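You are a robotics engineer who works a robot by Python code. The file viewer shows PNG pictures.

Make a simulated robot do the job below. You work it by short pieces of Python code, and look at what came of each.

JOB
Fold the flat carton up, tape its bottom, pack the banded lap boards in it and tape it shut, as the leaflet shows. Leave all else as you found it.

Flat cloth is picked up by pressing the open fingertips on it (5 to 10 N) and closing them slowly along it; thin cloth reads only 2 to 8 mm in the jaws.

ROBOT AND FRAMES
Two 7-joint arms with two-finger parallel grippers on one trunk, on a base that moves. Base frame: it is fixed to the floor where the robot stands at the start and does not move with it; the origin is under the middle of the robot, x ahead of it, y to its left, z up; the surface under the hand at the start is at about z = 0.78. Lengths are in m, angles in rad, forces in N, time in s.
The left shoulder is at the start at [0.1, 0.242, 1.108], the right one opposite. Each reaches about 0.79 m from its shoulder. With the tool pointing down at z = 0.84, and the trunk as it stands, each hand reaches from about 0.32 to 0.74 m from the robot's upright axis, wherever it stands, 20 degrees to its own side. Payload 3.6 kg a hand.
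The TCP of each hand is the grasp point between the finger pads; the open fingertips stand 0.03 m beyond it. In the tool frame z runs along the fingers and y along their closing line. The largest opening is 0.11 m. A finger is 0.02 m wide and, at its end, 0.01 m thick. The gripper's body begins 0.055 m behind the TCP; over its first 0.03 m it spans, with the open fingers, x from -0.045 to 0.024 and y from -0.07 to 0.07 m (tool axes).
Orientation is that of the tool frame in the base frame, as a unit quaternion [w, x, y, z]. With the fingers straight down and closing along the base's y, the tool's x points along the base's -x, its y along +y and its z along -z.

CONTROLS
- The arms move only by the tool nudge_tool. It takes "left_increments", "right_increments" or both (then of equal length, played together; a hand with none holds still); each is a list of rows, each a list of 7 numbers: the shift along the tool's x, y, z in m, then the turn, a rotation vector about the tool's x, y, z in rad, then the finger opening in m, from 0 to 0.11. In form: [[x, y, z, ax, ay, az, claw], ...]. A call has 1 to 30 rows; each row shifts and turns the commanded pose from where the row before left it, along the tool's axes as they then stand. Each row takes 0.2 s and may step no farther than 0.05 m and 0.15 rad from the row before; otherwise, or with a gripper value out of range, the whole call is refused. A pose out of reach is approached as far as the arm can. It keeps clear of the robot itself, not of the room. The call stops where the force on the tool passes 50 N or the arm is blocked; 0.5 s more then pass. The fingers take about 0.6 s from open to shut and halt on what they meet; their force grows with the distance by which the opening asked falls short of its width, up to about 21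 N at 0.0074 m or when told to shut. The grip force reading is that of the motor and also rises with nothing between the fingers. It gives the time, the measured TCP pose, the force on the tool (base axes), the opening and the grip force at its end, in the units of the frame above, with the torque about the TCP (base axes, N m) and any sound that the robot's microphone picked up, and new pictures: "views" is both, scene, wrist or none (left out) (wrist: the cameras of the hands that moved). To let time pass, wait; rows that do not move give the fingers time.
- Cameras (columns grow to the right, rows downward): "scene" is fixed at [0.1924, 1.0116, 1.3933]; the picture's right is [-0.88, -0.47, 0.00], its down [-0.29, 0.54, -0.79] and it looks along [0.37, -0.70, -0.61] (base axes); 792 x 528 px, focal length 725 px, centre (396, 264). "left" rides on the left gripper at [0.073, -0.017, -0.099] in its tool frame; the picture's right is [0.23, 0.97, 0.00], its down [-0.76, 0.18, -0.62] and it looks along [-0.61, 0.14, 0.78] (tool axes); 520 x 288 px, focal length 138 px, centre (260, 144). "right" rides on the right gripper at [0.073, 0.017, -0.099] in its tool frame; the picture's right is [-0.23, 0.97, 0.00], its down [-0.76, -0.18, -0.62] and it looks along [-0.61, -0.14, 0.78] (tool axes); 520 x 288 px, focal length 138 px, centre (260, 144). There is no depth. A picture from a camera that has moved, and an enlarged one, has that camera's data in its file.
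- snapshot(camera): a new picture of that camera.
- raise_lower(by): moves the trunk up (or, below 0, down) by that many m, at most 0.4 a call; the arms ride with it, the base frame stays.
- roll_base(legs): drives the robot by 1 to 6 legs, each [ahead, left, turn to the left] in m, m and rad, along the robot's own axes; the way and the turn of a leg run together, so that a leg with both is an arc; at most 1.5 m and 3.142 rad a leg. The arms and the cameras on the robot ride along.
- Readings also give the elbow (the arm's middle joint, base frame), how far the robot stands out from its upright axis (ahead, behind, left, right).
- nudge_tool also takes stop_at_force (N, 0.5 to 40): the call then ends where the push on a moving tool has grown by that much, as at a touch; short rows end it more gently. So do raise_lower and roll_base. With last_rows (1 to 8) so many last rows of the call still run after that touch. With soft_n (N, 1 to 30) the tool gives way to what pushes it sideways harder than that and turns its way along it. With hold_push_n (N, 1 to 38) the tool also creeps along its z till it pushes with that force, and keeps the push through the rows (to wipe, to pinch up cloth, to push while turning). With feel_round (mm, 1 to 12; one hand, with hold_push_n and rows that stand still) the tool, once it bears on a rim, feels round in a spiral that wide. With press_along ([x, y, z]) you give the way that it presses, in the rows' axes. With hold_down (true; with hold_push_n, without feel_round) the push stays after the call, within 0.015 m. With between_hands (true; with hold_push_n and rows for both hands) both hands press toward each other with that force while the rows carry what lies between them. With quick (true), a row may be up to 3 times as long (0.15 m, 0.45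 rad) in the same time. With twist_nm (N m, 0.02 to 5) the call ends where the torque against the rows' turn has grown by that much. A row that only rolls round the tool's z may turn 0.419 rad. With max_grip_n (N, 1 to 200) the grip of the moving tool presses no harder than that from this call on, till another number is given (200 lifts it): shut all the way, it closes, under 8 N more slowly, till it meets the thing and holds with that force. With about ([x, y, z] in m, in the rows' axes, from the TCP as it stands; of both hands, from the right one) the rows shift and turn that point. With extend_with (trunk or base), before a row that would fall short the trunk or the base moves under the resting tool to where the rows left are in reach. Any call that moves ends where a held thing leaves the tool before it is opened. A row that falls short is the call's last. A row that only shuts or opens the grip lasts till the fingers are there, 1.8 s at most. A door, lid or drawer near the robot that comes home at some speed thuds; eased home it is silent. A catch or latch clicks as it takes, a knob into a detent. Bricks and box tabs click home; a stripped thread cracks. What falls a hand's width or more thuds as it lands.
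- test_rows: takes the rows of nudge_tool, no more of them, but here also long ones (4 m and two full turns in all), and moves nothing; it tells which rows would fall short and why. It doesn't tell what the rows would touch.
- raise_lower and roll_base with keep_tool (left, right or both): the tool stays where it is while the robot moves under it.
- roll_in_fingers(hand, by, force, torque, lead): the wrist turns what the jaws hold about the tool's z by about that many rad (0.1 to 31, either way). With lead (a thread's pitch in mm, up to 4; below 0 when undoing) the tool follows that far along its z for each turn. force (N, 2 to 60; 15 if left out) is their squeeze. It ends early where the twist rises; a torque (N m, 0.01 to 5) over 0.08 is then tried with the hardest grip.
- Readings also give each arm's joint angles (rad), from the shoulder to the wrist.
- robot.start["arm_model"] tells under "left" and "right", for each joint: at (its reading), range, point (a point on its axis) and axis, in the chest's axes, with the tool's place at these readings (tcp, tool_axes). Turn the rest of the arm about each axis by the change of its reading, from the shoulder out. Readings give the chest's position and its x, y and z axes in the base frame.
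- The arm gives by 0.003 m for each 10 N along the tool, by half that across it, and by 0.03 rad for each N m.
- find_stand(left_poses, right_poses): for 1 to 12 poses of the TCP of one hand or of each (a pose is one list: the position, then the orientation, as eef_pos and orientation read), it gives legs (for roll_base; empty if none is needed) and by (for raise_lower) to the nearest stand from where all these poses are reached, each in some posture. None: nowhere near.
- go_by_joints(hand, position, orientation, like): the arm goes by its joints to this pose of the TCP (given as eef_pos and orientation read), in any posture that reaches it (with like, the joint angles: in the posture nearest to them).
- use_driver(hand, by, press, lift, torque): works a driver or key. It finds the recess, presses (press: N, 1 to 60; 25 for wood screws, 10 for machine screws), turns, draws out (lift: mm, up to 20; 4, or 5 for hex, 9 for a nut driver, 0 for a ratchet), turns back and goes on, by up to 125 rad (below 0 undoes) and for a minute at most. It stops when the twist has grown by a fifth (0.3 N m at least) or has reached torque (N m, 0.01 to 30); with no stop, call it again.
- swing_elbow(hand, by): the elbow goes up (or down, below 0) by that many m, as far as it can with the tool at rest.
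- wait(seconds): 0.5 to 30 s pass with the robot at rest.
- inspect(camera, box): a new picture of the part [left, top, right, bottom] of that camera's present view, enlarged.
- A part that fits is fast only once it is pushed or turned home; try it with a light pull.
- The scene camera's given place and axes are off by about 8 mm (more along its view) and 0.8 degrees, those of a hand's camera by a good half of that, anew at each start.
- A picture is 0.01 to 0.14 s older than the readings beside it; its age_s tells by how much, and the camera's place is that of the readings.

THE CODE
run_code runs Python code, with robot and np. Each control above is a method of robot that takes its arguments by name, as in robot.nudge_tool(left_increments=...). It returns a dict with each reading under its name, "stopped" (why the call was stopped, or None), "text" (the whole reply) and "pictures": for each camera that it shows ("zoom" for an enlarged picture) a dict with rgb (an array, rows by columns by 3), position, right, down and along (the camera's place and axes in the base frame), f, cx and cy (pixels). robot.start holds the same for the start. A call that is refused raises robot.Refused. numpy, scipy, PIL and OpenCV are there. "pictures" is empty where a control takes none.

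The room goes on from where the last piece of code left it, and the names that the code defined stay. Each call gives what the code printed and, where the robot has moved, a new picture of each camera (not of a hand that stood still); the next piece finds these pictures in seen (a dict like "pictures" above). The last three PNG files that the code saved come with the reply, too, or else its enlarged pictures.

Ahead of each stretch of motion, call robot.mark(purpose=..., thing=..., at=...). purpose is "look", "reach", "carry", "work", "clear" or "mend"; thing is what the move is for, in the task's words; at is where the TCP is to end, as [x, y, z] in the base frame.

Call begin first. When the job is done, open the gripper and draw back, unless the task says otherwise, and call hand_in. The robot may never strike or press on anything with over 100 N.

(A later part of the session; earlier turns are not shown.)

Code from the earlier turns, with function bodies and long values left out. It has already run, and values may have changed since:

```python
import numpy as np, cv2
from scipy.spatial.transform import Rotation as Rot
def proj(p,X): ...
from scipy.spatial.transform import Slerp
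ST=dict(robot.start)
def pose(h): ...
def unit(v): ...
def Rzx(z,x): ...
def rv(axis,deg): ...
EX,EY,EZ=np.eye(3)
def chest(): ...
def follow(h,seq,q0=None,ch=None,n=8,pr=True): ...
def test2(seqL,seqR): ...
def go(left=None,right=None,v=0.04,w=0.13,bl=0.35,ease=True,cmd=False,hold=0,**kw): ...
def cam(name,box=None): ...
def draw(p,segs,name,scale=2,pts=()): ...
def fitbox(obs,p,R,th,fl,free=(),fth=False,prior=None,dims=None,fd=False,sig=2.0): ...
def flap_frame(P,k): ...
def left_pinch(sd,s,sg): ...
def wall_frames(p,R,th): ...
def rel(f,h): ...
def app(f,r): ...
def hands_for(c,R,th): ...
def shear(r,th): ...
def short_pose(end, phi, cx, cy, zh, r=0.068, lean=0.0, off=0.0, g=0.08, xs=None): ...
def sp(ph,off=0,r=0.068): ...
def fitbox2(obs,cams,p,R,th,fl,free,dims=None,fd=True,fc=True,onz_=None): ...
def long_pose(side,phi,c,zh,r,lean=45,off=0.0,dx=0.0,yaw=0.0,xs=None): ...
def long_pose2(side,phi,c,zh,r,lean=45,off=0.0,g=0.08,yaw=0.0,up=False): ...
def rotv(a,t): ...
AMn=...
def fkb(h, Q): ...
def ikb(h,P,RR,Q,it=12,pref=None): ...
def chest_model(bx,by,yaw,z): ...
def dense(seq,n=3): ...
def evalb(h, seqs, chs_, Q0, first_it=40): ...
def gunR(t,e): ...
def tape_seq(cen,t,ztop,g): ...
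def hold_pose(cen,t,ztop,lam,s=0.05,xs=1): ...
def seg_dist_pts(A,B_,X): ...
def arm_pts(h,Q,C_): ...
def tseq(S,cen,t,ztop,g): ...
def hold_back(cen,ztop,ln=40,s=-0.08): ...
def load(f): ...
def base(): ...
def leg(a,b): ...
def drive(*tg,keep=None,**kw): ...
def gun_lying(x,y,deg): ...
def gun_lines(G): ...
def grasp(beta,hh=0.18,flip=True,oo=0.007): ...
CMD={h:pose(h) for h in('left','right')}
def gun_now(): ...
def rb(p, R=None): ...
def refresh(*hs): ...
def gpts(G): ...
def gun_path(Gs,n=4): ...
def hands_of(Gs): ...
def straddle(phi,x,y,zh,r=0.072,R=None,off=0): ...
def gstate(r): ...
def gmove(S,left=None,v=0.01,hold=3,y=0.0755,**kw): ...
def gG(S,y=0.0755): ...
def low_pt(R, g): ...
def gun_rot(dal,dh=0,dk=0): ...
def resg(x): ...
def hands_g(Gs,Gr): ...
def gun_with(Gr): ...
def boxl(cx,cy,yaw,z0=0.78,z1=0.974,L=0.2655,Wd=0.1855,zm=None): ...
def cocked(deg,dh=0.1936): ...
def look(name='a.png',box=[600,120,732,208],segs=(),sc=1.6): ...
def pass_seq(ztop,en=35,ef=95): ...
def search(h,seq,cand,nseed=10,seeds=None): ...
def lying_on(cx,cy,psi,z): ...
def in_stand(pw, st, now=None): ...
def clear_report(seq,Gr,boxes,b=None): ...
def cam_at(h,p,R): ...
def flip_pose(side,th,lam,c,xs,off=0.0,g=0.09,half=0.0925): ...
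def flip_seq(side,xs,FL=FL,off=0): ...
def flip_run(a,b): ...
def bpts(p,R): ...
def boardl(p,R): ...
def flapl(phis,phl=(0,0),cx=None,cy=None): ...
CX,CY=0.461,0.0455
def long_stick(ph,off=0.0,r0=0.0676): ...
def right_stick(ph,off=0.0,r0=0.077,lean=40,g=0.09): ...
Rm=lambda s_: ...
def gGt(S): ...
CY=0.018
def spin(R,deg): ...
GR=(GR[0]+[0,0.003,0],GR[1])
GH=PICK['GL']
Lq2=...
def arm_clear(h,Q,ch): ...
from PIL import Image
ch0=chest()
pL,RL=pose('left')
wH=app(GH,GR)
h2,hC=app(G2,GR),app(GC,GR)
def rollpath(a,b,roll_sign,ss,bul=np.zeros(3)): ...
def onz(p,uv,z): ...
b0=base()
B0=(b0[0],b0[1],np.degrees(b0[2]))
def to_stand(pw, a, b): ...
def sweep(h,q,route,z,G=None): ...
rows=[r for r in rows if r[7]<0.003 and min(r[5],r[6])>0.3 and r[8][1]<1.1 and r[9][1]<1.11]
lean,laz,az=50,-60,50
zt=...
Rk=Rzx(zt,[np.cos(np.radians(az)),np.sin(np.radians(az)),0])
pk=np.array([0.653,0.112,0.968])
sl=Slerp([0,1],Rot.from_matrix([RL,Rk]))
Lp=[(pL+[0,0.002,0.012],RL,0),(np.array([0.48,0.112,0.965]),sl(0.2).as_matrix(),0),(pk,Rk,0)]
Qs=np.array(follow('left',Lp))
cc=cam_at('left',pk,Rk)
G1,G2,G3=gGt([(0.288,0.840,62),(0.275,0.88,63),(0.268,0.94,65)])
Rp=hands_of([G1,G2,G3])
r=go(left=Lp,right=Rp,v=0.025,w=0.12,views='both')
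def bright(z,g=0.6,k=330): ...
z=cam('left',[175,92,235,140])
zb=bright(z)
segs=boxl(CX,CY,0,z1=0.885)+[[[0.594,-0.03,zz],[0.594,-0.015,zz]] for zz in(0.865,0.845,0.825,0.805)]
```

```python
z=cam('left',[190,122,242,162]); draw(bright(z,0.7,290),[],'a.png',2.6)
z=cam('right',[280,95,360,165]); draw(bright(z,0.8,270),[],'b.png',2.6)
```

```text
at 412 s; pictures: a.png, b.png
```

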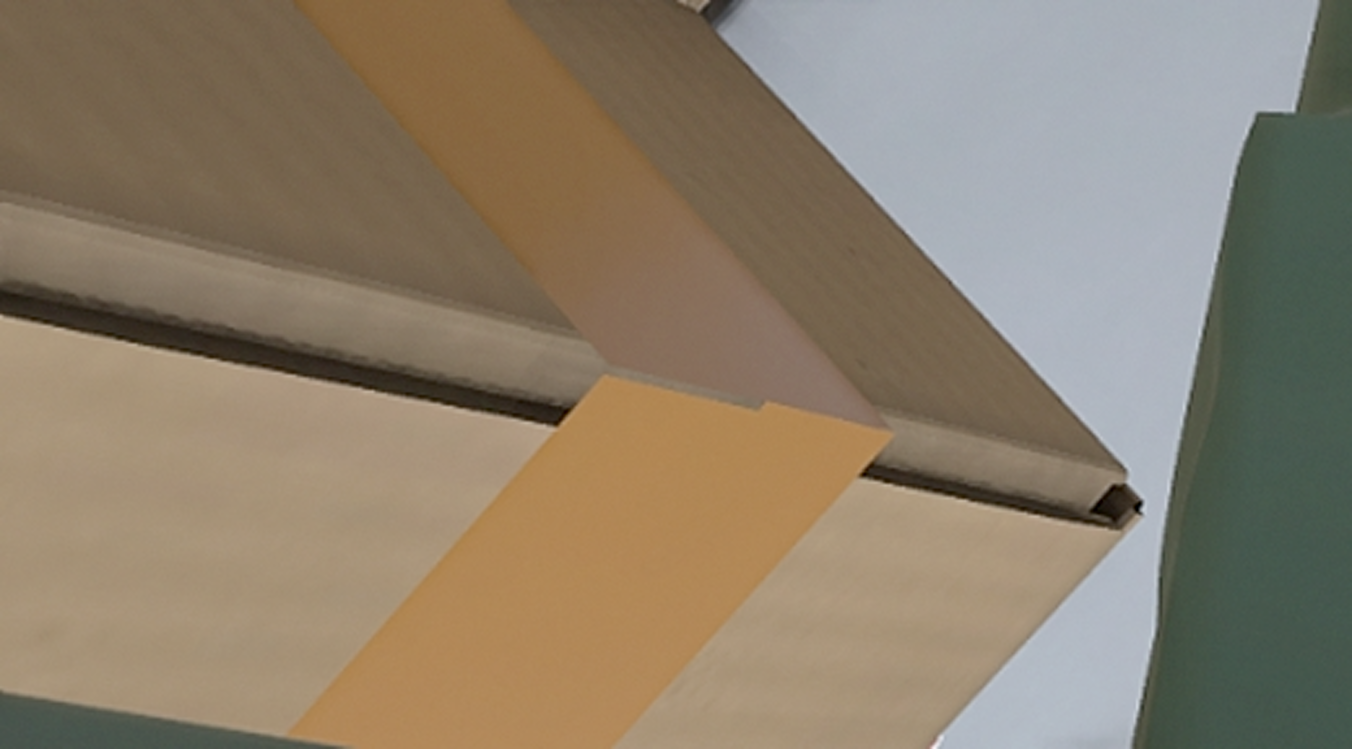

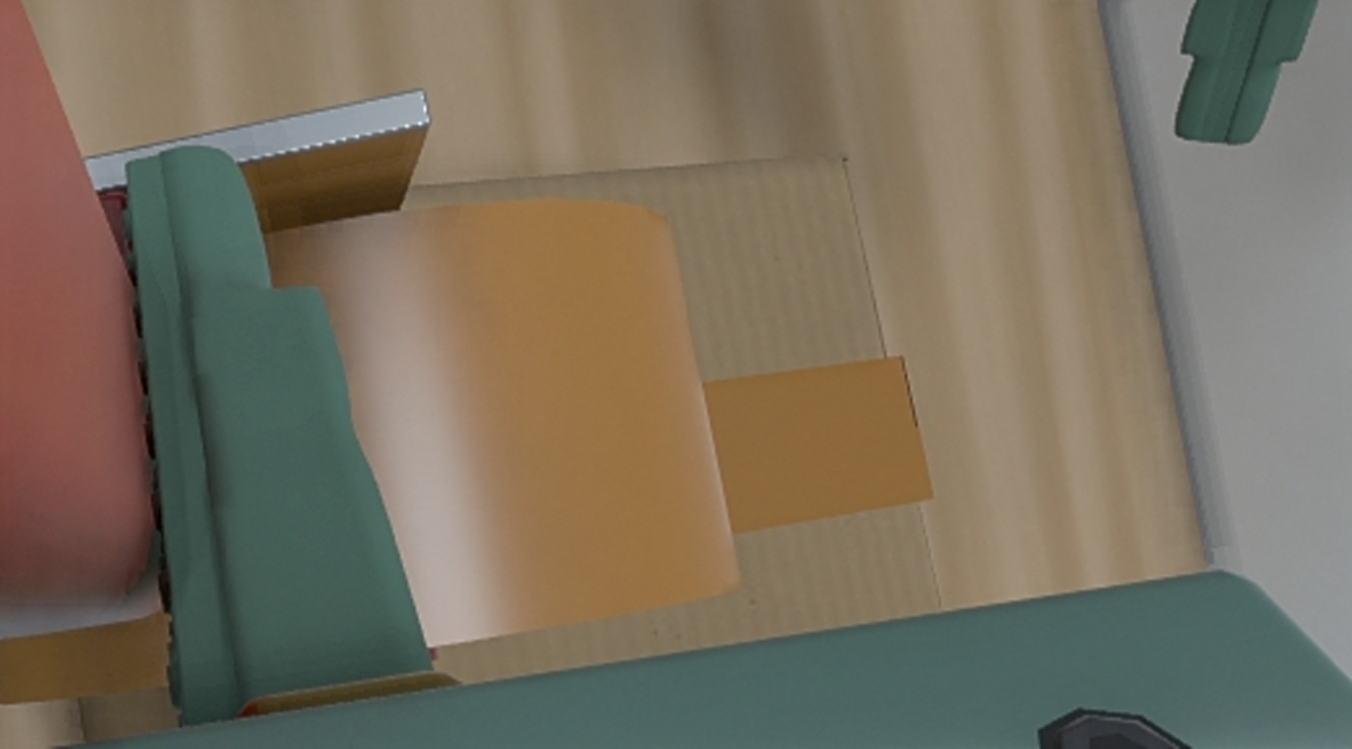

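```python
STN=(0.0,0.77,86); route=np.array([B0,(-0.13,0.5,35),(-0.10,0.68,83),STN])
ch0=chest(); chA=chest_model(*B0,1.23); chB=chest_model(*STN,1.23)
qL=np.array(ST['left_joint angles']); pL1,RL1=pose('left')
seqs=[];meta=[]
for pr in((0.28,0.20,1.0),(0.30,0.25,1.0),(0.26,0.28,0.98),(0.32,0.16,1.02),(0.3,0.3,1.02)):
  for az in range(30,200,20):
    for lean,laz in((0,0),(20,-60),(20,-100),(35,-70),(35,-100),(35,-130)):
        zt=np.array([np.sin(np.radians(lean))*np.cos(np.radians(laz)),np.sin(np.radians(lean))*np.sin(np.radians(laz)),-np.cos(np.radians(lean))])
        R=Rzx(zt,[np.cos(np.radians(az)),np.sin(np.radians(az)),0]); p=rb(pr)[0]
        sl=Slerp([0,1],Rot.from_matrix([RL1,R]))
        mid=(np.array([0.44,0.16,1.0]),sl(0.45).as_matrix())
        seqs.append(dense([(pL1,RL1),mid,(p,R)],6)); meta.append((*pr,az,lean,laz,np.degrees(Rot.from_matrix(RL1.T@R).magnitude())))
mm,em,body,QQ=evalb('left',seqs,[ch0]*len(seqs),np.tile(qL,(len(seqs),1)))
ok=[i for i in range(len(seqs)) if em[i]<0.003 and mm[i]>0.3]
ok.sort(key=lambda i:meta[i][-1]); n=0
for i in ok:
    sw=sweep('left',QQ[i,-1],route,1.23); c=arm_clear('left',QQ[i],ch0)
    P=arm_pts('left',QQ[i,-1:],[chB])[0]
    if sw[1]<1.11:
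        print(i,np.round(meta[i],2),'mm %.2f body %.2f'%(mm[i],body[i]),'clear %.3f'%c[0],sw[:2],'elbow',P[3].round(2),QQ[i,-1].round(2)); n+=1
        if n>10: break
```

```text
at 412 s; pictures: none, as the robot has not moved
```

```python
print(len(ok),np.sort(mm)[-10:],em.min())
ok=[i for i in range(len(seqs)) if em[i]<0.003 and mm[i]>0.15]
ok.sort(key=lambda i:meta[i][-1]); n=0
for i in ok[:40:3]:
    sw=sweep('left',QQ[i,-1],route,1.23); c=arm_clear('left',QQ[i],ch0)
    P=arm_pts('left',QQ[i,-1:],[chB])[0]
    print(i,np.round(meta[i],2),'mm %.2f body %.2f'%(mm[i],body[i]),'clear %.3f'%c[0],sw[:2],'elbow',P[3].round(2),QQ[i,-1].round(2))
```

```text
0 [0.0949 0.1851 0.1851 0.1851 0.1851 0.1852 0.1853 0.1853 0.1854 0.1855] 1.5919615044682415e-11
221 [   0.3     0.3     1.02   30.     35.   -130.     47.49] mm 0.19 body 0.39 clear 0.127 (np.float64(0.322), np.float64(1.098)) elbow [-0.55  0.86  1.27] [ 0.81  1.75 -0.73  2.33  2.62 -1.42 -1.28]
239 [   0.3     0.3     1.02   90.     35.   -130.     80.81] mm 0.19 body 0.39 clear 0.131 (np.float64(0.322), np.float64(1.098)) elbow [-0.55  0.86  1.26] [ 0.92  1.73 -0.81  2.33  2.61 -1.44 -0.04]
257 [   0.3     0.3     1.02  150.     35.   -130.    125.49] mm 0.19 body 0.39 clear 0.132 (np.float64(0.322), np.float64(1.098)) elbow [-0.55  0.86  1.26] [ 0.98  1.72 -0.87  2.33  2.61 -1.46  0.89]
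at 412 s; pictures: none, as the robot has not moved
```

```python
seqs=[];meta=[]
for pr in((0.30,0.20,0.88),(0.28,0.30,0.88),(0.26,0.38,0.9),(0.33,0.10,0.90),(0.33,0.05,0.95),(0.30,0.12,0.86)):
  for az in range(30,200,30):
    for lean,laz in((0,0),(15,-40),(20,-70),(20,-110),(35,-70),(35,-100),(50,-90)):
        zt=np.array([np.sin(np.radians(lean))*np.cos(np.radians(laz)),np.sin(np.radians(lean))*np.sin(np.radians(laz)),-np.cos(np.radians(lean))])
        R=Rzx(zt,[np.cos(np.radians(az)),np.sin(np.radians(az)),0]); p=rb(pr)[0]
        sl=Slerp([0,1],Rot.from_matrix([RL1,R]))
        mid=(np.array([0.42,0.18,0.985]),sl(0.45).as_matrix())
        seqs.append(dense([(pL1,RL1),mid,(p,R)],6)); meta.append((*pr,az,lean,laz,np.degrees(Rot.from_matrix(RL1.T@R).magnitude())))
mm,em,body,QQ=evalb('left',seqs,[ch0]*len(seqs),np.tile(qL,(len(seqs),1)))
ok=[i for i in range(len(seqs)) if em[i]<0.003 and mm[i]>0.3]; print(len(ok))
ok.sort(key=lambda i:meta[i][-1]); n=0
for i in ok:
    sw=sweep('left',QQ[i,-1],route,1.23); c=arm_clear('left',QQ[i],ch0)
    P=arm_pts('left',QQ[i,-1:],[chB])[0]
    if sw[1]<1.11:
        print(i,np.round(meta[i],2),'mm %.2f body %.2f'%(mm[i],body[i]),'clear %.3f'%c[0],sw[:2],'elbow',P[3].round(2),'tcp',P[7].round(2),QQ[i,-1].round(2)); n+=1
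        if n>10: break
```

```text
0
at 412 s; pictures: none, as the robot has not moved
```

```python
rg=AMn['left']['rg']; print(qL,np.sort(mm)[-5:])
i=int(np.argmax(np.where(em<0.003,mm,-1))); print(meta[i]); print(QQ[i].round(2))
mmE=np.minimum(QQ[:,4:]-rg[:,0],rg[:,1]-QQ[:,4:]).min((1,2)); print(np.sort(mmE)[-10:])
```

```text
[ 1.452  0.148 -0.77   0.394  1.452 -0.925 -1.681] [0.2933 0.2935 0.2936 0.2937 0.2938]
(0.33, 0.05, 0.95, 150, 0, 0, np.float64(114.52558930048193))
[[ 1.46  0.13 -0.76  0.36  1.46 -0.92 -1.71]
 [ 1.32  0.34 -0.9   0.95  1.26 -1.06 -1.02]
 [ 1.26  0.42 -0.93  1.24  1.17 -1.24 -0.59]
 [ 1.23  0.47 -0.94  1.45  1.16 -1.44 -0.23]
 [ 1.21  0.49 -0.95  1.61  1.2  -1.65  0.1 ]
 [ 1.21  0.49 -0.97  1.75  1.3  -1.87  0.42]
 [ 1.22  0.49 -1.    1.87  1.44 -2.08  0.77]
 [ 1.25  0.48 -1.07  1.95  1.62 -2.26  1.16]
 [ 1.31  0.47 -1.17  2.01  1.8  -2.35  1.53]
 [ 1.38  0.46 -1.27  2.07  1.95 -2.36  1.85]
 [ 1.43  0.44 -1.35  2.12  2.06 -2.32  2.11]
 [ 1.46  0.41 -1.41  2.17  2.12 -2.24  2.34]
 [ 1.46  0.38 -1.45  2.22  2.14 -2.16  2.55]]
[0.224  0.2241 0.2242 0.2244 0.2244 0.2933 0.2935 0.2936 0.2937 0.2938]
at 412 s; pictures: none, as the robot has not moved
```

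```python
ok=[i for i in range(len(seqs)) if em[i]<0.003 and mm[i]>0.2]; print(len(ok))
ok.sort(key=lambda i:meta[i][-1]); n=0
for i in ok:
    sw=sweep('left',QQ[i,-1],route,1.23); c=arm_clear('left',QQ[i],ch0)
    P=arm_pts('left',QQ[i,-1:],[chB])[0]
    print(i,np.round(meta[i],2),'mm %.2f body %.2f'%(mm[i],body[i]),'clear %.3f'%c[0],sw[:2],'elbow',P[3].round(2),'tcp',P[7].round(2),QQ[i,-1].round(2)); n+=1
    if n>14: break
```

```text
10
126 [ 0.33  0.1   0.9  30.    0.    0.   51.5 ] mm 0.22 body 0.29 clear 0.131 (np.float64(0.28), np.float64(1.116)) elbow [-0.36  1.12  1.13] tcp [-0.07  1.1   0.97] [ 1.32  0.57 -1.48  2.29  1.93 -2.09  0.29]
168 [ 0.33  0.05  0.95 30.    0.    0.   51.5 ] mm 0.29 body 0.28 clear 0.131 (np.float64(0.278), np.float64(1.147)) elbow [-0.31  1.15  1.18] tcp [-0.02  1.09  1.02] [ 1.51  0.39 -1.49  2.22  2.12 -2.09  0.42]
133 [ 0.33  0.1   0.9  60.    0.    0.   52.46] mm 0.22 body 0.29 clear 0.132 (np.float64(0.28), np.float64(1.116)) elbow [-0.36  1.12  1.13] tcp [-0.07  1.1   0.97] [ 1.31  0.57 -1.47  2.29  1.94 -2.1   0.81]
175 [ 0.33  0.05  0.95 60.    0.    0.   52.46] mm 0.29 body 0.28 clear 0.132 (np.float64(0.278), np.float64(1.147)) elbow [-0.31  1.15  1.18] tcp [-0.02  1.09  1.02] [ 1.51  0.39 -1.49  2.22  2.12 -2.09  0.94]
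140 [ 0.33  0.1   0.9  90.    0.    0.   67.34] mm 0.22 body 0.29 clear 0.132 (np.float64(0.28), np.float64(1.115)) elbow [-0.36  1.11  1.13] tcp [-0.07  1.1   0.97] [ 1.3   0.57 -1.46  2.29  1.94 -2.12  1.34]
182 [ 0.33  0.05  0.95 90.    0.    0.   67.34] mm 0.29 body 0.28 clear 0.132 (np.float64(0.277), np.float64(1.147)) elbow [-0.31  1.15  1.18] tcp [-0.02  1.09  1.02] [ 1.5   0.39 -1.48  2.22  2.12 -2.1   1.47]
147 [  0.33   0.1    0.9  120.     0.     0.    89.41] mm 0.22 body 0.29 clear 0.132 (np.float64(0.28), np.float64(1.112)) elbow [-0.36  1.11  1.12] tcp [-0.07  1.1   0.97] [ 1.27  0.57 -1.43  2.29  1.95 -2.15  1.88]
189 [  0.33   0.05   0.95 120.     0.     0.    89.41] mm 0.29 body 0.28 clear 0.132 (np.float64(0.276), np.float64(1.146)) elbow [-0.31  1.15  1.17] tcp [-0.02  1.09  1.02] [ 1.48  0.39 -1.46  2.22  2.13 -2.13  2.01]
154 [  0.33   0.1    0.9  150.     0.     0.   114.53] mm 0.22 body 0.29 clear 0.132 (np.float64(0.281), np.float64(1.109)) elbow [-0.36  1.11  1.11] tcp [-0.07  1.1   0.97] [ 1.24  0.56 -1.4   2.29  1.97 -2.2   2.42]
196 [  0.33   0.05   0.95 150.     0.     0.   114.53] mm 0.29 body 0.28 clear 0.132 (np.float64(0.276), np.float64(1.145)) elbow [-0.31  1.14  1.17] tcp [-0.02  1.09  1.02] [ 1.46  0.38 -1.45  2.22  2.14 -2.16  2.55]
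at 412 s; pictures: none, as the robot has not moved
```

```python
seqs=[];meta=[]
for pr in((0.24,0.36,1.0),(0.22,0.42,0.95),(0.18,0.46,0.95),(0.26,0.40,0.92),(0.24,0.44,1.0),(0.25,0.5,0.98)):
  for az in range(30,200,30):
    for lean,laz in((0,0),(15,-40),(20,-70),(20,-110),(35,-70),(35,-100),(35,-130),(20,-150),(35,-160)):
        zt=np.array([np.sin(np.radians(lean))*np.cos(np.radians(laz)),np.sin(np.radians(lean))*np.sin(np.radians(laz)),-np.cos(np.radians(lean))])
        R=Rzx(zt,[np.cos(np.radians(az)),np.sin(np.radians(az)),0]); p=rb(pr)[0]
        sl=Slerp([0,1],Rot.from_matrix([RL1,R]))
        mid=(np.array([0.43,0.19,1.0]),sl(0.4).as_matrix()); mid2=(np.array([0.34,0.42,1.0]),sl(0.8).as_matrix())
        seqs.append(dense([(pL1,RL1),mid,mid2,(p,R)],6)); meta.append((*pr,az,lean,laz,np.degrees(Rot.from_matrix(RL1.T@R).magnitude())))
mm,em,body,QQ=evalb('left',seqs,[ch0]*len(seqs),np.tile(qL,(len(seqs),1)))
ok=[i for i in range(len(seqs)) if em[i]<0.003 and mm[i]>0.18]; print(len(ok))
ok.sort(key=lambda i:meta[i][-1]); n=0
for i in ok:
    sw=sweep('left',QQ[i,-1],route,1.23); c=arm_clear('left',QQ[i],ch0)
    P=arm_pts('left',QQ[i,-1:],[chB])[0]
    print(i,np.round(meta[i],2),'mm %.2f body %.2f'%(mm[i],body[i]),'clear %.3f'%c[0],sw[:2],'elbow',P[3].round(2),'tcp',P[7].round(2),QQ[i,-1].round(2)); n+=1
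    if n>14: break
```

```text
48
60 [   0.22    0.42    0.95   30.     35.   -130.     47.49] mm 0.19 body 0.39 clear 0.124 (np.float64(0.336), np.float64(1.066)) elbow [-0.53  0.78  1.32] tcp [-0.4   1.01  1.01] [ 0.89  2.06 -1.3   2.17  2.68 -1.3  -2.04]
168 [   0.26    0.4     0.92   30.     35.   -130.     47.49] mm 0.27 body 0.39 clear 0.124 (np.float64(0.295), np.float64(1.084)) elbow [-0.54  0.83  1.3 ] tcp [-0.38  1.05  0.98] [ 0.72  1.9  -1.15  2.12  2.59 -1.19 -1.97]
169 [   0.26    0.4     0.92   30.     20.   -150.     52.94] mm 0.24 body 0.39 clear 0.127 (np.float64(0.298), np.float64(1.078)) elbow [-0.55  0.84  1.28] tcp [-0.38  1.05  0.98] [ 0.87  1.84 -1.13  2.25  2.24 -1.39 -1.38]
223 [   0.24    0.44    1.     30.     20.   -150.     52.94] mm 0.24 body 0.39 clear 0.127 (np.float64(0.333), np.float64(1.067)) elbow [-0.53  0.78  1.31] tcp [-0.42  1.03  1.06] [ 1.04  2.03 -1.09  2.23  2.56 -1.67 -1.44]
277 [   0.25    0.5     0.98   30.     20.   -150.     52.94] mm 0.28 body 0.39 clear 0.127 (np.float64(0.301), np.float64(1.115)) elbow [-0.54  0.79  1.3 ] tcp [-0.48  1.04  1.04] [ 0.99  1.99 -1.14  2.    2.55 -1.68 -1.63]
69 [   0.22    0.42    0.95   60.     35.   -130.     57.73] mm 0.19 body 0.39 clear 0.126 (np.float64(0.336), np.float64(1.066)) elbow [-0.53  0.78  1.32] tcp [-0.4   1.01  1.01] [ 0.9   2.06 -1.31  2.17  2.67 -1.3  -1.4 ]
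177 [   0.26    0.4     0.92   60.     35.   -130.     57.73] mm 0.28 body 0.39 clear 0.126 (np.float64(0.295), np.float64(1.084)) elbow [-0.54  0.83  1.29] tcp [-0.38  1.05  0.98] [ 0.75  1.9  -1.17  2.12  2.59 -1.2  -1.33]
178 [   0.26    0.4     0.92   60.     20.   -150.     59.17] mm 0.22 body 0.39 clear 0.129 (np.float64(0.298), np.float64(1.078)) elbow [-0.55  0.84  1.27] tcp [-0.38  1.05  0.98] [ 0.91  1.83 -1.17  2.26  2.24 -1.4  -0.82]
232 [   0.24    0.44    1.     60.     20.   -150.     59.17] mm 0.23 body 0.39 clear 0.129 (np.float64(0.333), np.float64(1.067)) elbow [-0.53  0.78  1.3 ] tcp [-0.42  1.03  1.06] [ 1.07  2.03 -1.11  2.23  2.56 -1.69 -0.87]
286 [   0.25    0.5     0.98   60.     20.   -150.     59.17] mm 0.27 body 0.39 clear 0.129 (np.float64(0.301), np.float64(1.115)) elbow [-0.54  0.79  1.3 ] tcp [-0.48  1.04  1.04] [ 1.03  1.99 -1.16  2.    2.55 -1.7  -1.06]
62 [   0.22    0.42    0.95   30.     35.   -160.     63.49] mm 0.22 body 0.39 clear 0.125 (np.float64(0.302), np.float64(1.088)) elbow [-0.54  0.82  1.29] tcp [-0.4   1.01  1.01] [ 0.86  1.9  -1.14  2.13  2.64 -1.67 -1.46]
116 [   0.18    0.46    0.95   30.     35.   -160.     63.49] mm 0.21 body 0.39 clear 0.125 (np.float64(0.327), np.float64(1.084)) elbow [-0.53  0.79  1.32] tcp [-0.44  0.97  1.01] [ 0.89  2.03 -1.28  2.09  2.65 -1.66 -1.67]
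170 [   0.26    0.4     0.92   30.     35.   -160.     63.49] mm 0.29 body 0.39 clear 0.125 (np.float64(0.261), np.float64(1.119)) elbow [-0.55  0.87  1.25] tcp [-0.38  1.05  0.98] [ 0.79  1.71 -1.06  2.05  2.57 -1.67 -1.35]
71 [   0.22    0.42    0.95   60.     35.   -160.     73.38] mm 0.22 body 0.39 clear 0.128 (np.float64(0.302), np.float64(1.088)) elbow [-0.54  0.82  1.29] tcp [-0.4   1.01  1.01] [ 0.93  1.89 -1.19  2.13  2.64 -1.7  -0.85]
125 [   0.18    0.46    0.95   60.     35.   -160.     73.38] mm 0.22 body 0.39 clear 0.128 (np.float64(0.327), np.float64(1.084)) elbow [-0.53  0.79  1.31] tcp [-0.44  0.97  1.01] [ 0.94  2.03 -1.32  2.09  2.64 -1.7  -1.05]
at 412 s; pictures: none, as the robot has not moved
```

```python
lean,laz,az=20,-150,45
zt=np.array([np.sin(np.radians(lean))*np.cos(np.radians(laz)),np.sin(np.radians(lean))*np.sin(np.radians(laz)),-np.cos(np.radians(lean))])
RT=Rzx(zt,[np.cos(np.radians(az)),np.sin(np.radians(az)),0]); pT=rb((0.235,0.41,0.92))[0]
sl=Slerp([0,1],Rot.from_matrix([RL1,RT]))
Lp=[(np.array([0.55,0.13,0.995]),sl(0.2).as_matrix(),0.0),(np.array([0.44,0.19,1.0]),sl(0.4).as_matrix(),0.02),(np.array([0.375,0.30,1.0]),sl(0.6).as_matrix(),0.04),
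    (np.array([0.335,0.42,0.985]),sl(0.8).as_matrix(),0.06),(np.array([0.30,0.52,0.95]),sl(0.92).as_matrix(),0.07),(pT,RT,0.07)]
QL=np.array(follow('left',Lp)); print(arm_clear('left',QL,ch0), sweep('left',QL[-1],route,1.23))
hT=to_stand(app((GH[0]+[0,0,1.08-0.811],GH[1]),GR),STN,B0)
P,ro=rollpath(CMD['right'],hT,1,np.linspace(0,0.8,7)[1:]); print(ro)
Rp=[(p,R,0.0) for p,R in P]
QR=np.array(follow('right',Rp)); clear_report([CMD['right']]+P,GR,{'box':((0.3275,-0.075,0.78),(0.594,0.111,0.885)),'table':((0.28,-0.9,0.7),(0.9,1.2,0.78))})
print(P[-1][0],pT)
r=test2([(p,R,g) for p,R,g in Lp],Rp)
```

```text
[ 1.31  0.43 -0.9   1.23  1.45 -1.38 -0.89] err 0.000 elbow [0.351 0.48  1.071]
   [ 1.27  0.66 -0.97  1.76  1.68 -1.66 -0.43] err 0.000 elbow [0.352 0.552 1.072]
   [ 1.23  0.99 -0.96  2.1   1.99 -1.75 -0.3 ] err 0.000 elbow [0.332 0.65  1.097]
   [ 1.1   1.38 -0.92  2.26  2.24 -1.7  -0.49] err 0.000 elbow [0.272 0.747 1.14 ]
   [ 0.96  1.76 -1.05  2.32  2.26 -1.46 -0.9 ] err 0.000 elbow [0.199 0.799 1.206]
   [ 0.93  1.92 -1.24  2.29  2.23 -1.34 -1.19] err 0.000 elbow [0.162 0.809 1.239]
(np.float64(0.15826263205687696), np.float64(0.8091600531093529), np.float64(0.5330681327851559), np.float64(1.0710442478886308)) (np.float64(0.318), np.float64(1.054), np.float64(9.0), np.float64(0.0))
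210.10704937585572
   [ 1.39  1.06 -0.86  1.98 -1.5   1.65 -1.33] err 0.000 elbow [-0.161 -0.21   1.133]
   [ 1.31  1.29 -0.82  2.04 -1.37  1.68 -1.02] err 0.000 elbow [-0.232 -0.208  1.147]
   [ 1.25  1.53 -0.84  2.04 -1.25  1.73 -0.78] err 0.000 elbow [-0.297 -0.191  1.174]
   [ 1.19  1.74 -0.9   2.   -1.19  1.84 -0.59] err 0.000 elbow [-0.346 -0.164  1.203]
   [ 1.11  1.9  -0.95  1.91 -1.2   1.98 -0.42] err 0.000 elbow [-0.375 -0.138  1.231]
   [ 1.    2.01 -1.    1.77 -1.26  2.13 -0.28] err 0.000 elbow [-0.386 -0.121  1.258]
{'chest': 0.293, 'zmin': 0.911, 'box': 0.069, 'table': 0.147}
[-0.1366 -0.1906  1.0915] [0.2754 0.5888 0.92  ]
every row is in reach
at 412 s; pictures: scene
```

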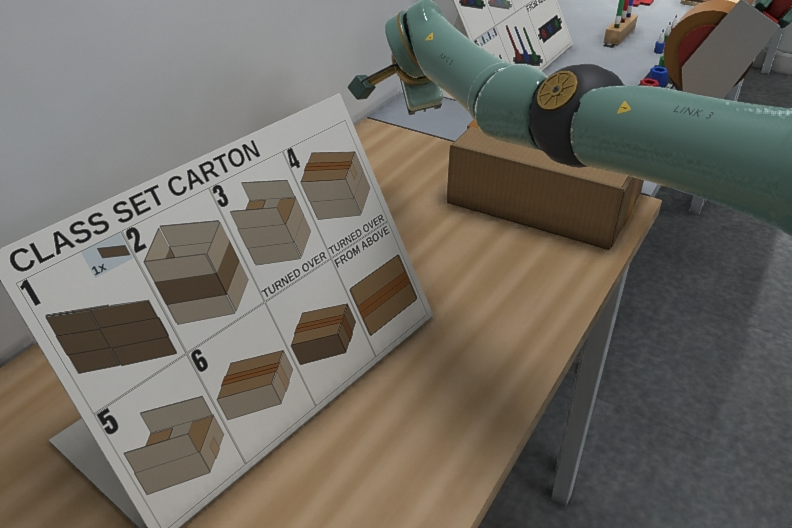

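```python
rc=cam('right')
for uv in((100,215),(5,248),(125,215),(60,287),(140,22),(225,40)):
    print(uv,[onz(rc,uv,z).round(2).tolist() for z in(0,0.4,0.78)])
z=cam('right',[0,120,260,288]); draw(bright(z,0.7,290),[],'a.png',2)
P,ro=rollpath(CMD['right'],hT,1,np.linspace(0,0.8,7)[1:],bul=(0.0,-0.055,0))
Rp=[(p,R,0.0) for p,R in P]
QR=np.array(follow('right',Rp)); clear_report([CMD['right']]+P,GR,{'box':((0.3275,-0.075,0.78),(0.594,0.111,0.885)),'table':((0.28,-0.9,0.7),(0.9,1.2,0.78))})
for (p,R),q in zip(P,QR):
    Rg=R@GR[1].T; X=gpts((p-Rg@GR[0],Rg)); A=arm_pts('right',q[None],[ch0])[0]
    Y=np.concatenate([np.linspace(A[1],A[3],10),np.linspace(A[3],A[5],10)])
    Xc=(X-ch0[0])@ch0[1]; k=np.argmin(np.hypot(Xc[:,0],Xc[:,1]))
    print(np.linalg.norm(X[:,None]-Y[None],axis=2).min().round(3),Xc[k].round(3),A[5].round(2))
print(sweep('right',QR[-1],route,1.23,(P[-1][0]+[0,0,0.06]-P[-1][1]@GR[1].T@GR[0],P[-1][1]@GR[1].T)))
```

```text
(100, 215) [[-0.61, -0.21, 0.0], [-0.36, -0.14, 0.4], [-0.13, -0.07, 0.78]]
(5, 248) [[-1.03, -0.26, 0.0], [-0.65, -0.18, 0.4], [-0.29, -0.1, 0.78]]
(125, 215) [[-0.48, -0.25, 0.0], [-0.27, -0.17, 0.4], [-0.08, -0.09, 0.78]]
(60, 287) [[-0.82, -0.57, 0.0], [-0.51, -0.39, 0.4], [-0.21, -0.21, 0.78]]
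(140, 22) [[-0.25, 1.24, 0.0], [-0.12, 0.84, 0.4], [0.01, 0.47, 0.78]]
(225, 40) [[0.42, 1.15, 0.0], [0.34, 0.78, 0.4], [0.26, 0.43, 0.78]]
   [ 1.4   1.08 -0.87  1.91 -1.49  1.71 -1.43] err 0.000 elbow [-0.167 -0.211  1.137]
   [ 1.34  1.3  -0.87  1.89 -1.39  1.8  -1.2 ] err 0.000 elbow [-0.234 -0.208  1.151]
   [ 1.3   1.49 -0.9   1.84 -1.35  1.92 -0.98] err 0.000 elbow [-0.287 -0.194  1.17 ]
   [ 1.26  1.65 -0.94  1.77 -1.36  2.06 -0.77] err 0.000 elbow [-0.326 -0.177  1.188]
   [ 1.2   1.77 -0.98  1.68 -1.41  2.21 -0.57] err 0.000 elbow [-0.354 -0.158  1.207]
   [ 1.11  1.88 -1.02  1.6  -1.48  2.34 -0.38] err 0.000 elbow [-0.373 -0.141  1.228]
{'chest': 0.345, 'zmin': 0.911, 'box': 0.069, 'table': 0.147}
0.127 [ 0.352 -0.198  0.096] [ 0.09 -0.17  1.26]
0.128 [ 0.298 -0.223 -0.193] [ 0.04 -0.23  1.25]
0.128 [ 0.226 -0.261 -0.176] [-0.02 -0.27  1.24]
0.128 [ 0.174 -0.283 -0.148] [-0.07 -0.31  1.23]
0.128 [ 0.146 -0.297 -0.118] [-0.13 -0.34  1.23]
0.125 [ 0.109 -0.322 -0.06 ] [-0.18 -0.36  1.22]
(np.float64(0.171), np.float64(1.003), np.float64(0.095), np.float64(1.069))
at 412 s; pictures: a.png
```

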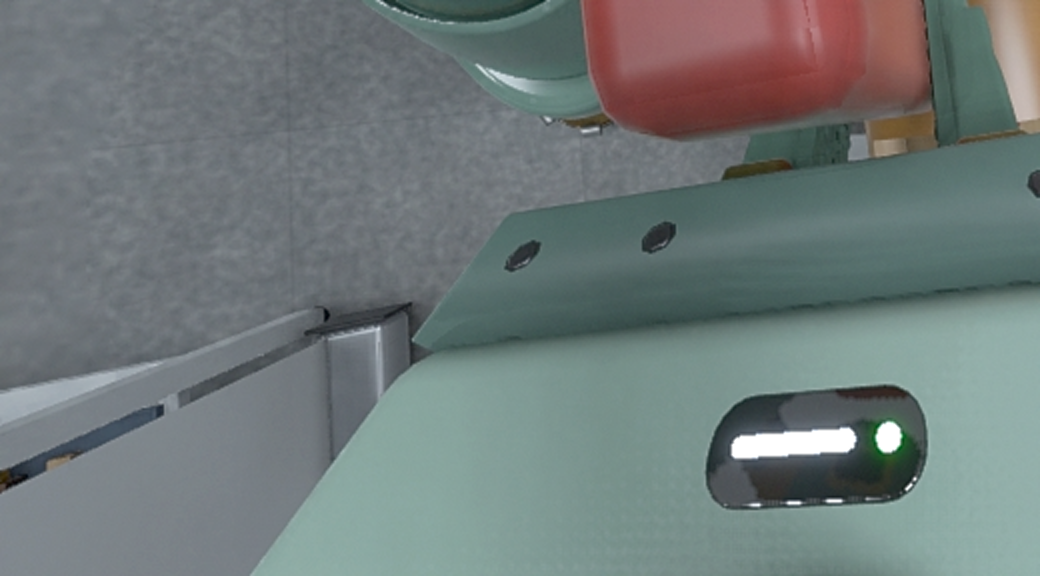

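```python
sp=robot.start['pictures']
for k in('left','right'): print(k,np.round(sp[k]['position'],2),np.round(sp[k]['along'],2),np.round(sp[k]['right'],2))
print(np.round(rc['position'],2),np.round(rc['along'],2),np.round(rc['right'],2))
Image.fromarray(cv2.resize(np.vstack([sp['left']['rgb'],sp['right']['rgb']]),None,fx=2,fy=2,interpolation=cv2.INTER_CUBIC)).save('a.png')
cands=[]
for k,v in list(globals().items()):
    if isinstance(v,dict) and 'rgb' in v and 'position' in v and 'along' in v:
        X=np.array([[-0.5,-0.3,0.9]]); 
        if (X[0]-v['position'])@v['along']>0.05:
            uv=proj(v,X)[0]; H,W=v['rgb'].shape[:2]
            if 0<uv[0]<W and 0<uv[1]<H: cands.append((k,uv.round(0)))
print(cands)
z=cam('right',[0,195,140,288]); draw(bright(z,0.7,290),[[[-0.48,-0.25,0],[-0.48,-0.25,0.8]],[[-0.61,-0.21,0],[-0.61,-0.21,0.8]]],'b.png',2.4)
```

```text
left [0.29 0.38 1.09] [ 0.61  0.14 -0.78] [-0.23  0.97 -0.  ]
right [0.34 0.02 1.05] [ 0.61 -0.14 -0.78] [ 0.23  0.97 -0.  ]
[0.16 0.01 1.25] [ 0.32  0.07 -0.95] [ 0.94 -0.18  0.3 ]
[]
at 412 s; pictures: a.png, b.png
```

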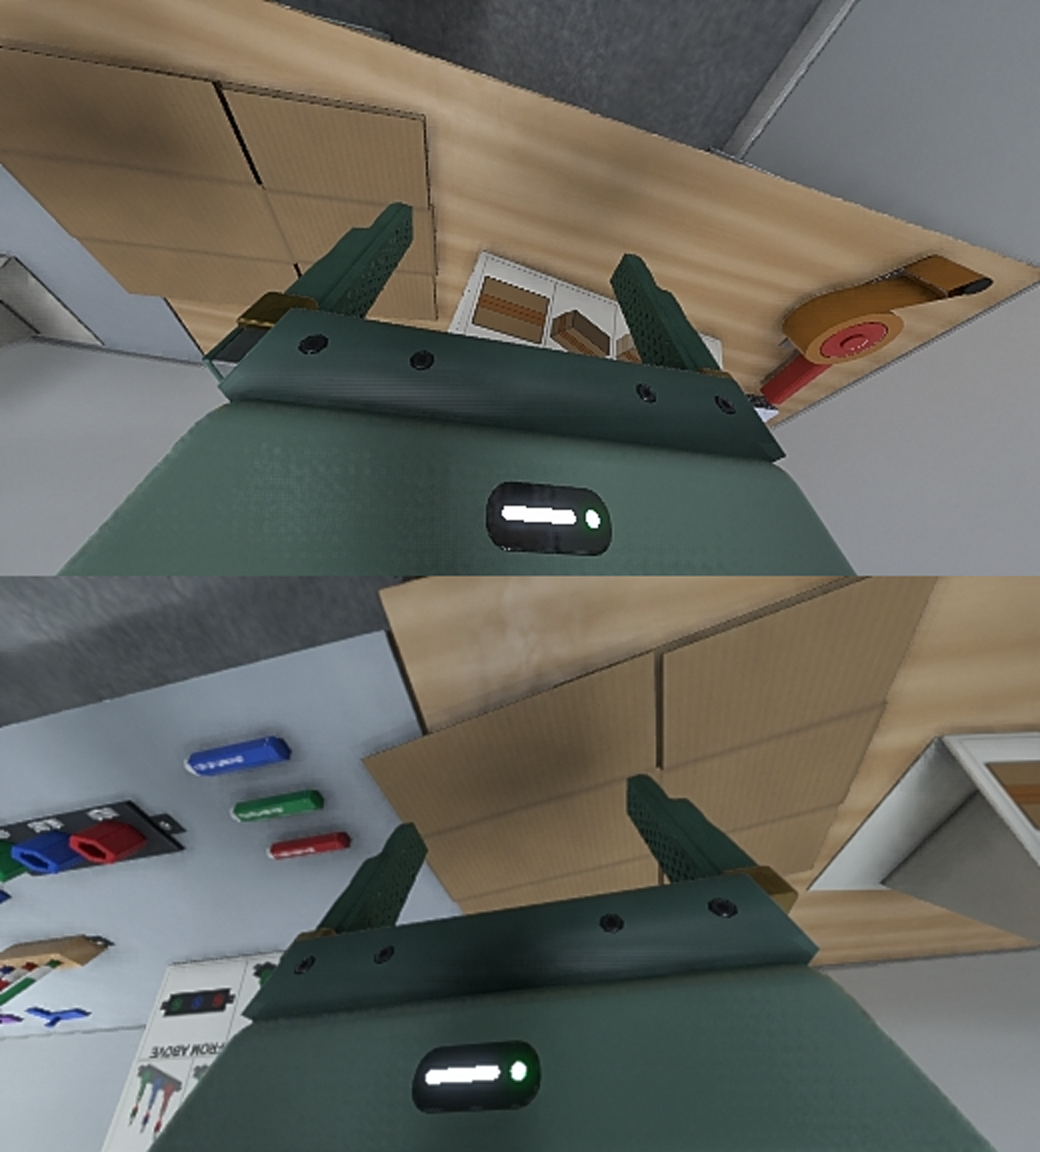

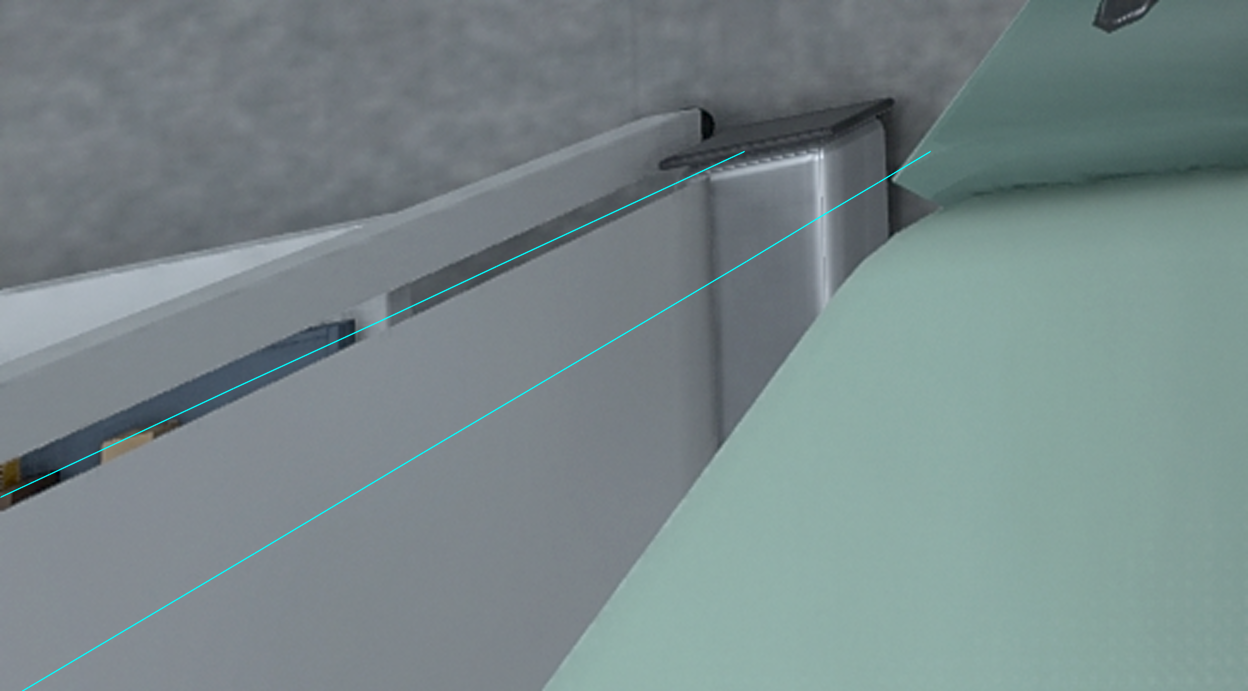

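```python
rows=[]
for STN_ in((0.0,0.77,86),(0.0,0.75,86)):
  route_=np.array([B0,(-0.13,0.5,35),(-0.10,0.68,83),STN_]); chB_=chest_model(*STN_,1.23)
  for ah in(0.30,0.33,0.36):
    for lf in(-0.40,-0.44,-0.48):
      for s in(0.6,0.7,0.8):
        Pf,ro=rollpath(CMD['right'],hT,1,np.linspace(0,s,7)[1:]); pe=rb((ah,lf,1.10))[0]; p0=CMD['right'][0]
        P=[(p0+(pe-p0)*u+np.array([0.015,-0.02,0])*4*u*(1-u),R) for u,(p,R) in zip(np.linspace(0,1,7)[1:],Pf)]
        mm1,em1,bd1,Q1=evalb('right',[dense([CMD['right']]+P,2)],[ch0],np.array([ST['right_joint angles']]))
        A=arm_pts('right',Q1[0],[ch0]*Q1.shape[1]); dcab=np.hypot(A[:,3,0]+0.48,A[:,3,1]+0.23).min()
        gd=min(np.hypot(*(gpts((p-R@GR[1].T@GR[0],R@GR[1].T))[:,:2]-b0[:2]).T).min() for p,R in P)
        up=(P[-1][0]+[0,0,0.055],P[-1][1]); Rg=up[1]@GR[1].T
        sw=sweep('right',Q1[0,-1],route_,1.23,(up[0]-Rg@GR[0],Rg))
        hc=to_stand(up,B0,STN_); P2,_=rollpath(hc,(wH[0]+[0,0,0.08],wH[1]),1,np.linspace(0,1,6),bul=(0,0,0.03))
        mm2,em2,bd2,Q2=evalb('right',[dense(P2+[wH],2)],[chB_],Q1[:,-1]); c2=arm_clear('right',Q2[0],chB_)
        rows.append((STN_[1],ah,lf,s,round(mm1[0],2),round(mm2[0],2),round(dcab,3),round(gd,3),*[float(x) for x in sw],round(c2[0],3)))
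for r_ in rows:
    if r_[6]>0.17 and r_[7]>0.32 and r_[9]<1.09 and r_[11]<1.125 and r_[10]>0.09: print([float(x) for x in r_])
```

```text
at 412 s; pictures: none, as the robot has not moved
```

```python
print('y ah lf s mm1 mm2 dcab gunchest armleaf army gunleaf guny leaf2')
for r_ in rows:
    if r_[0]==0.75: print([float(x) for x in r_])
```

```text
y ah lf s mm1 mm2 dcab gunchest armleaf army gunleaf guny leaf2
[0.75, 0.3, -0.4, 0.6, 0.56, 0.63, 0.139, 0.303, 0.225, 1.011, 0.181, 1.094, 0.121]
[0.75, 0.3, -0.4, 0.7, 0.57, 0.63, 0.14, 0.288, 0.223, 1.013, 0.165, 1.093, 0.121]
[0.75, 0.3, -0.4, 0.8, 0.57, 0.64, 0.14, 0.282, 0.222, 1.015, 0.156, 1.082, 0.122]
[0.75, 0.3, -0.44, 0.6, 0.6, 0.74, 0.14, 0.337, 0.208, 1.008, 0.155, 1.092, 0.122]
[0.75, 0.3, -0.44, 0.7, 0.6, 0.72, 0.14, 0.322, 0.208, 1.01, 0.137, 1.09, 0.122]
[0.75, 0.3, -0.44, 0.8, 0.61, 0.69, 0.14, 0.308, 0.207, 1.012, 0.131, 1.079, 0.122]
[0.75, 0.3, -0.48, 0.6, 0.58, 0.55, 0.141, 0.37, 0.182, 1.005, 0.132, 1.089, 0.122]
[0.75, 0.3, -0.48, 0.7, 0.56, 0.53, 0.142, 0.349, 0.182, 1.007, 0.115, 1.087, 0.122]
[0.75, 0.3, -0.48, 0.8, 0.53, 0.51, 0.142, 0.336, 0.181, 1.009, 0.102, 1.076, 0.122]
[0.75, 0.33, -0.4, 0.6, 0.62, 0.72, 0.15, 0.319, 0.208, 1.041, 0.167, 1.124, 0.122]
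[0.75, 0.33, -0.4, 0.7, 0.62, 0.73, 0.151, 0.304, 0.207, 1.043, 0.149, 1.122, 0.122]
[0.75, 0.33, -0.4, 0.8, 0.63, 0.73, 0.152, 0.298, 0.206, 1.045, 0.141, 1.112, 0.122]
[0.75, 0.33, -0.44, 0.6, 0.63, 0.67, 0.15, 0.353, 0.198, 1.038, 0.142, 1.122, 0.122]
[0.75, 0.33, -0.44, 0.7, 0.63, 0.65, 0.151, 0.338, 0.198, 1.04, 0.123, 1.12, 0.122]
[0.75, 0.33, -0.44, 0.8, 0.63, 0.63, 0.152, 0.323, 0.197, 1.042, 0.113, 1.109, 0.122]
[0.75, 0.33, -0.48, 0.6, 0.5, 0.47, 0.154, 0.383, 0.173, 1.035, 0.12, 1.119, 0.122]
[0.75, 0.33, -0.48, 0.7, 0.48, 0.45, 0.155, 0.364, 0.173, 1.037, 0.1, 1.117, 0.122]
[0.75, 0.33, -0.48, 0.8, 0.45, 0.42, 0.156, 0.35, 0.173, 1.039, 0.092, 1.106, 0.122]
[0.75, 0.36, -0.4, 0.6, 0.63, 0.77, 0.17, 0.338, 0.198, 1.07, 0.147, 1.154, 0.122]
[0.75, 0.36, -0.4, 0.7, 0.63, 0.75, 0.171, 0.322, 0.197, 1.072, 0.134, 1.152, 0.122]
[0.75, 0.36, -0.4, 0.8, 0.63, 0.73, 0.173, 0.315, 0.197, 1.074, 0.125, 1.141, 0.122]
[0.75, 0.36, -0.44, 0.6, 0.63, 0.6, 0.17, 0.369, 0.185, 1.068, 0.129, 1.151, 0.122]
[0.75, 0.36, -0.44, 0.7, 0.61, 0.58, 0.172, 0.354, 0.185, 1.07, 0.11, 1.15, 0.122]
[0.75, 0.36, -0.44, 0.8, 0.59, 0.56, 0.174, 0.339, 0.185, 1.072, 0.099, 1.139, 0.122]
[0.75, 0.36, -0.48, 0.6, 0.42, 0.39, 0.176, 0.398, 0.165, 1.065, 0.111, 1.149, 0.122]
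[0.75, 0.36, -0.48, 0.7, 0.4, 0.37, 0.178, 0.379, 0.165, 1.067, 0.091, 1.147, 0.122]
[0.75, 0.36, -0.48, 0.8, 0.37, 0.35, 0.179, 0.365, 0.165, 1.069, 0.078, 1.136, 0.122]
at 412 s; pictures: none, as the robot has not moved
```

```python
STN=(0.0,0.755,86); route=np.array([B0,(-0.13,0.5,35),(-0.10,0.68,83),STN])
Pf,ro=rollpath(CMD['right'],hT,1,np.linspace(0,0.7,7)[1:]); pe=rb((0.315,-0.45,1.10))[0]; p0=CMD['right'][0]
P=[(p0+(pe-p0)*u+np.array([0.015,-0.02,0])*4*u*(1-u),R) for u,(p,R) in zip(np.linspace(0,1,7)[1:],Pf)]
Rp=[(p,R,0.0) for p,R in P]
robot.mark(purpose='carry',thing='tape gun, back to its place',at=np.round(pe,3).tolist())
r=go(left=Lp,right=Rp,cmd=True,v=0.04,w=0.12,bl=0.5,views='both')
if r:
    gstate(r); print(r['left_elbow'],r['right_elbow'],r['stands out'],r['chest position'])
    look('c.png',[425,80,675,255],sc=1.8)
```

```text
t 417.3 stopped: None
  left [0.2762 0.5881 0.9188] z [-0.294 -0.174 -0.94 ] x [ 0.646  0.689 -0.33 ] F [0.3, -1.0, 0.9] T [0.01, 0.01, 0.02] gap 0.07 0.0 q [ 0.96  1.92 -1.27  2.29  2.23 -1.35 -1.18]
  right [-0.0799 -0.1984  1.0989] z [ 0.271  0.688 -0.673] x [ 0.749 -0.59  -0.301] F [0.2, -0.4, -3.2] T [-0.28, -0.13, 0.05] gap 0.0219 20.9 q [ 1.23  1.8  -1.01  1.73 -1.37  2.16 -0.42]
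  * left joints allow a turn about the tool's z of [1.92, -5.061]
  * right joints allow a turn about the tool's z of [3.491, -2.443]
  * stops so far 1
   err left [ 0.8 -0.7 -1.2] mm [-0.2 -0.1  0. ] deg; rows 23
   err right [-3.7  1.7 -1.1] mm [-0.5 -0.8 -0.8] deg; rows 23
t 417.3 None | roller [-0.1196 -0.0015  1.0587] e 135.2 F [ 0.2 -0.4  1. ] T [0.01 0.01 0.05] gap 0.0219 | left [0.2762 0.5881 0.9188] [ 0.3 -1.   0.9] []
[0.16, 0.8096, 1.2343] [-0.3606, -0.1535, 1.2095] [0.412, 0.301, 0.609, 0.646] [-0.078, 0.32, 1.1757]
at 417 s; pictures: scene, right, left, c.png
```

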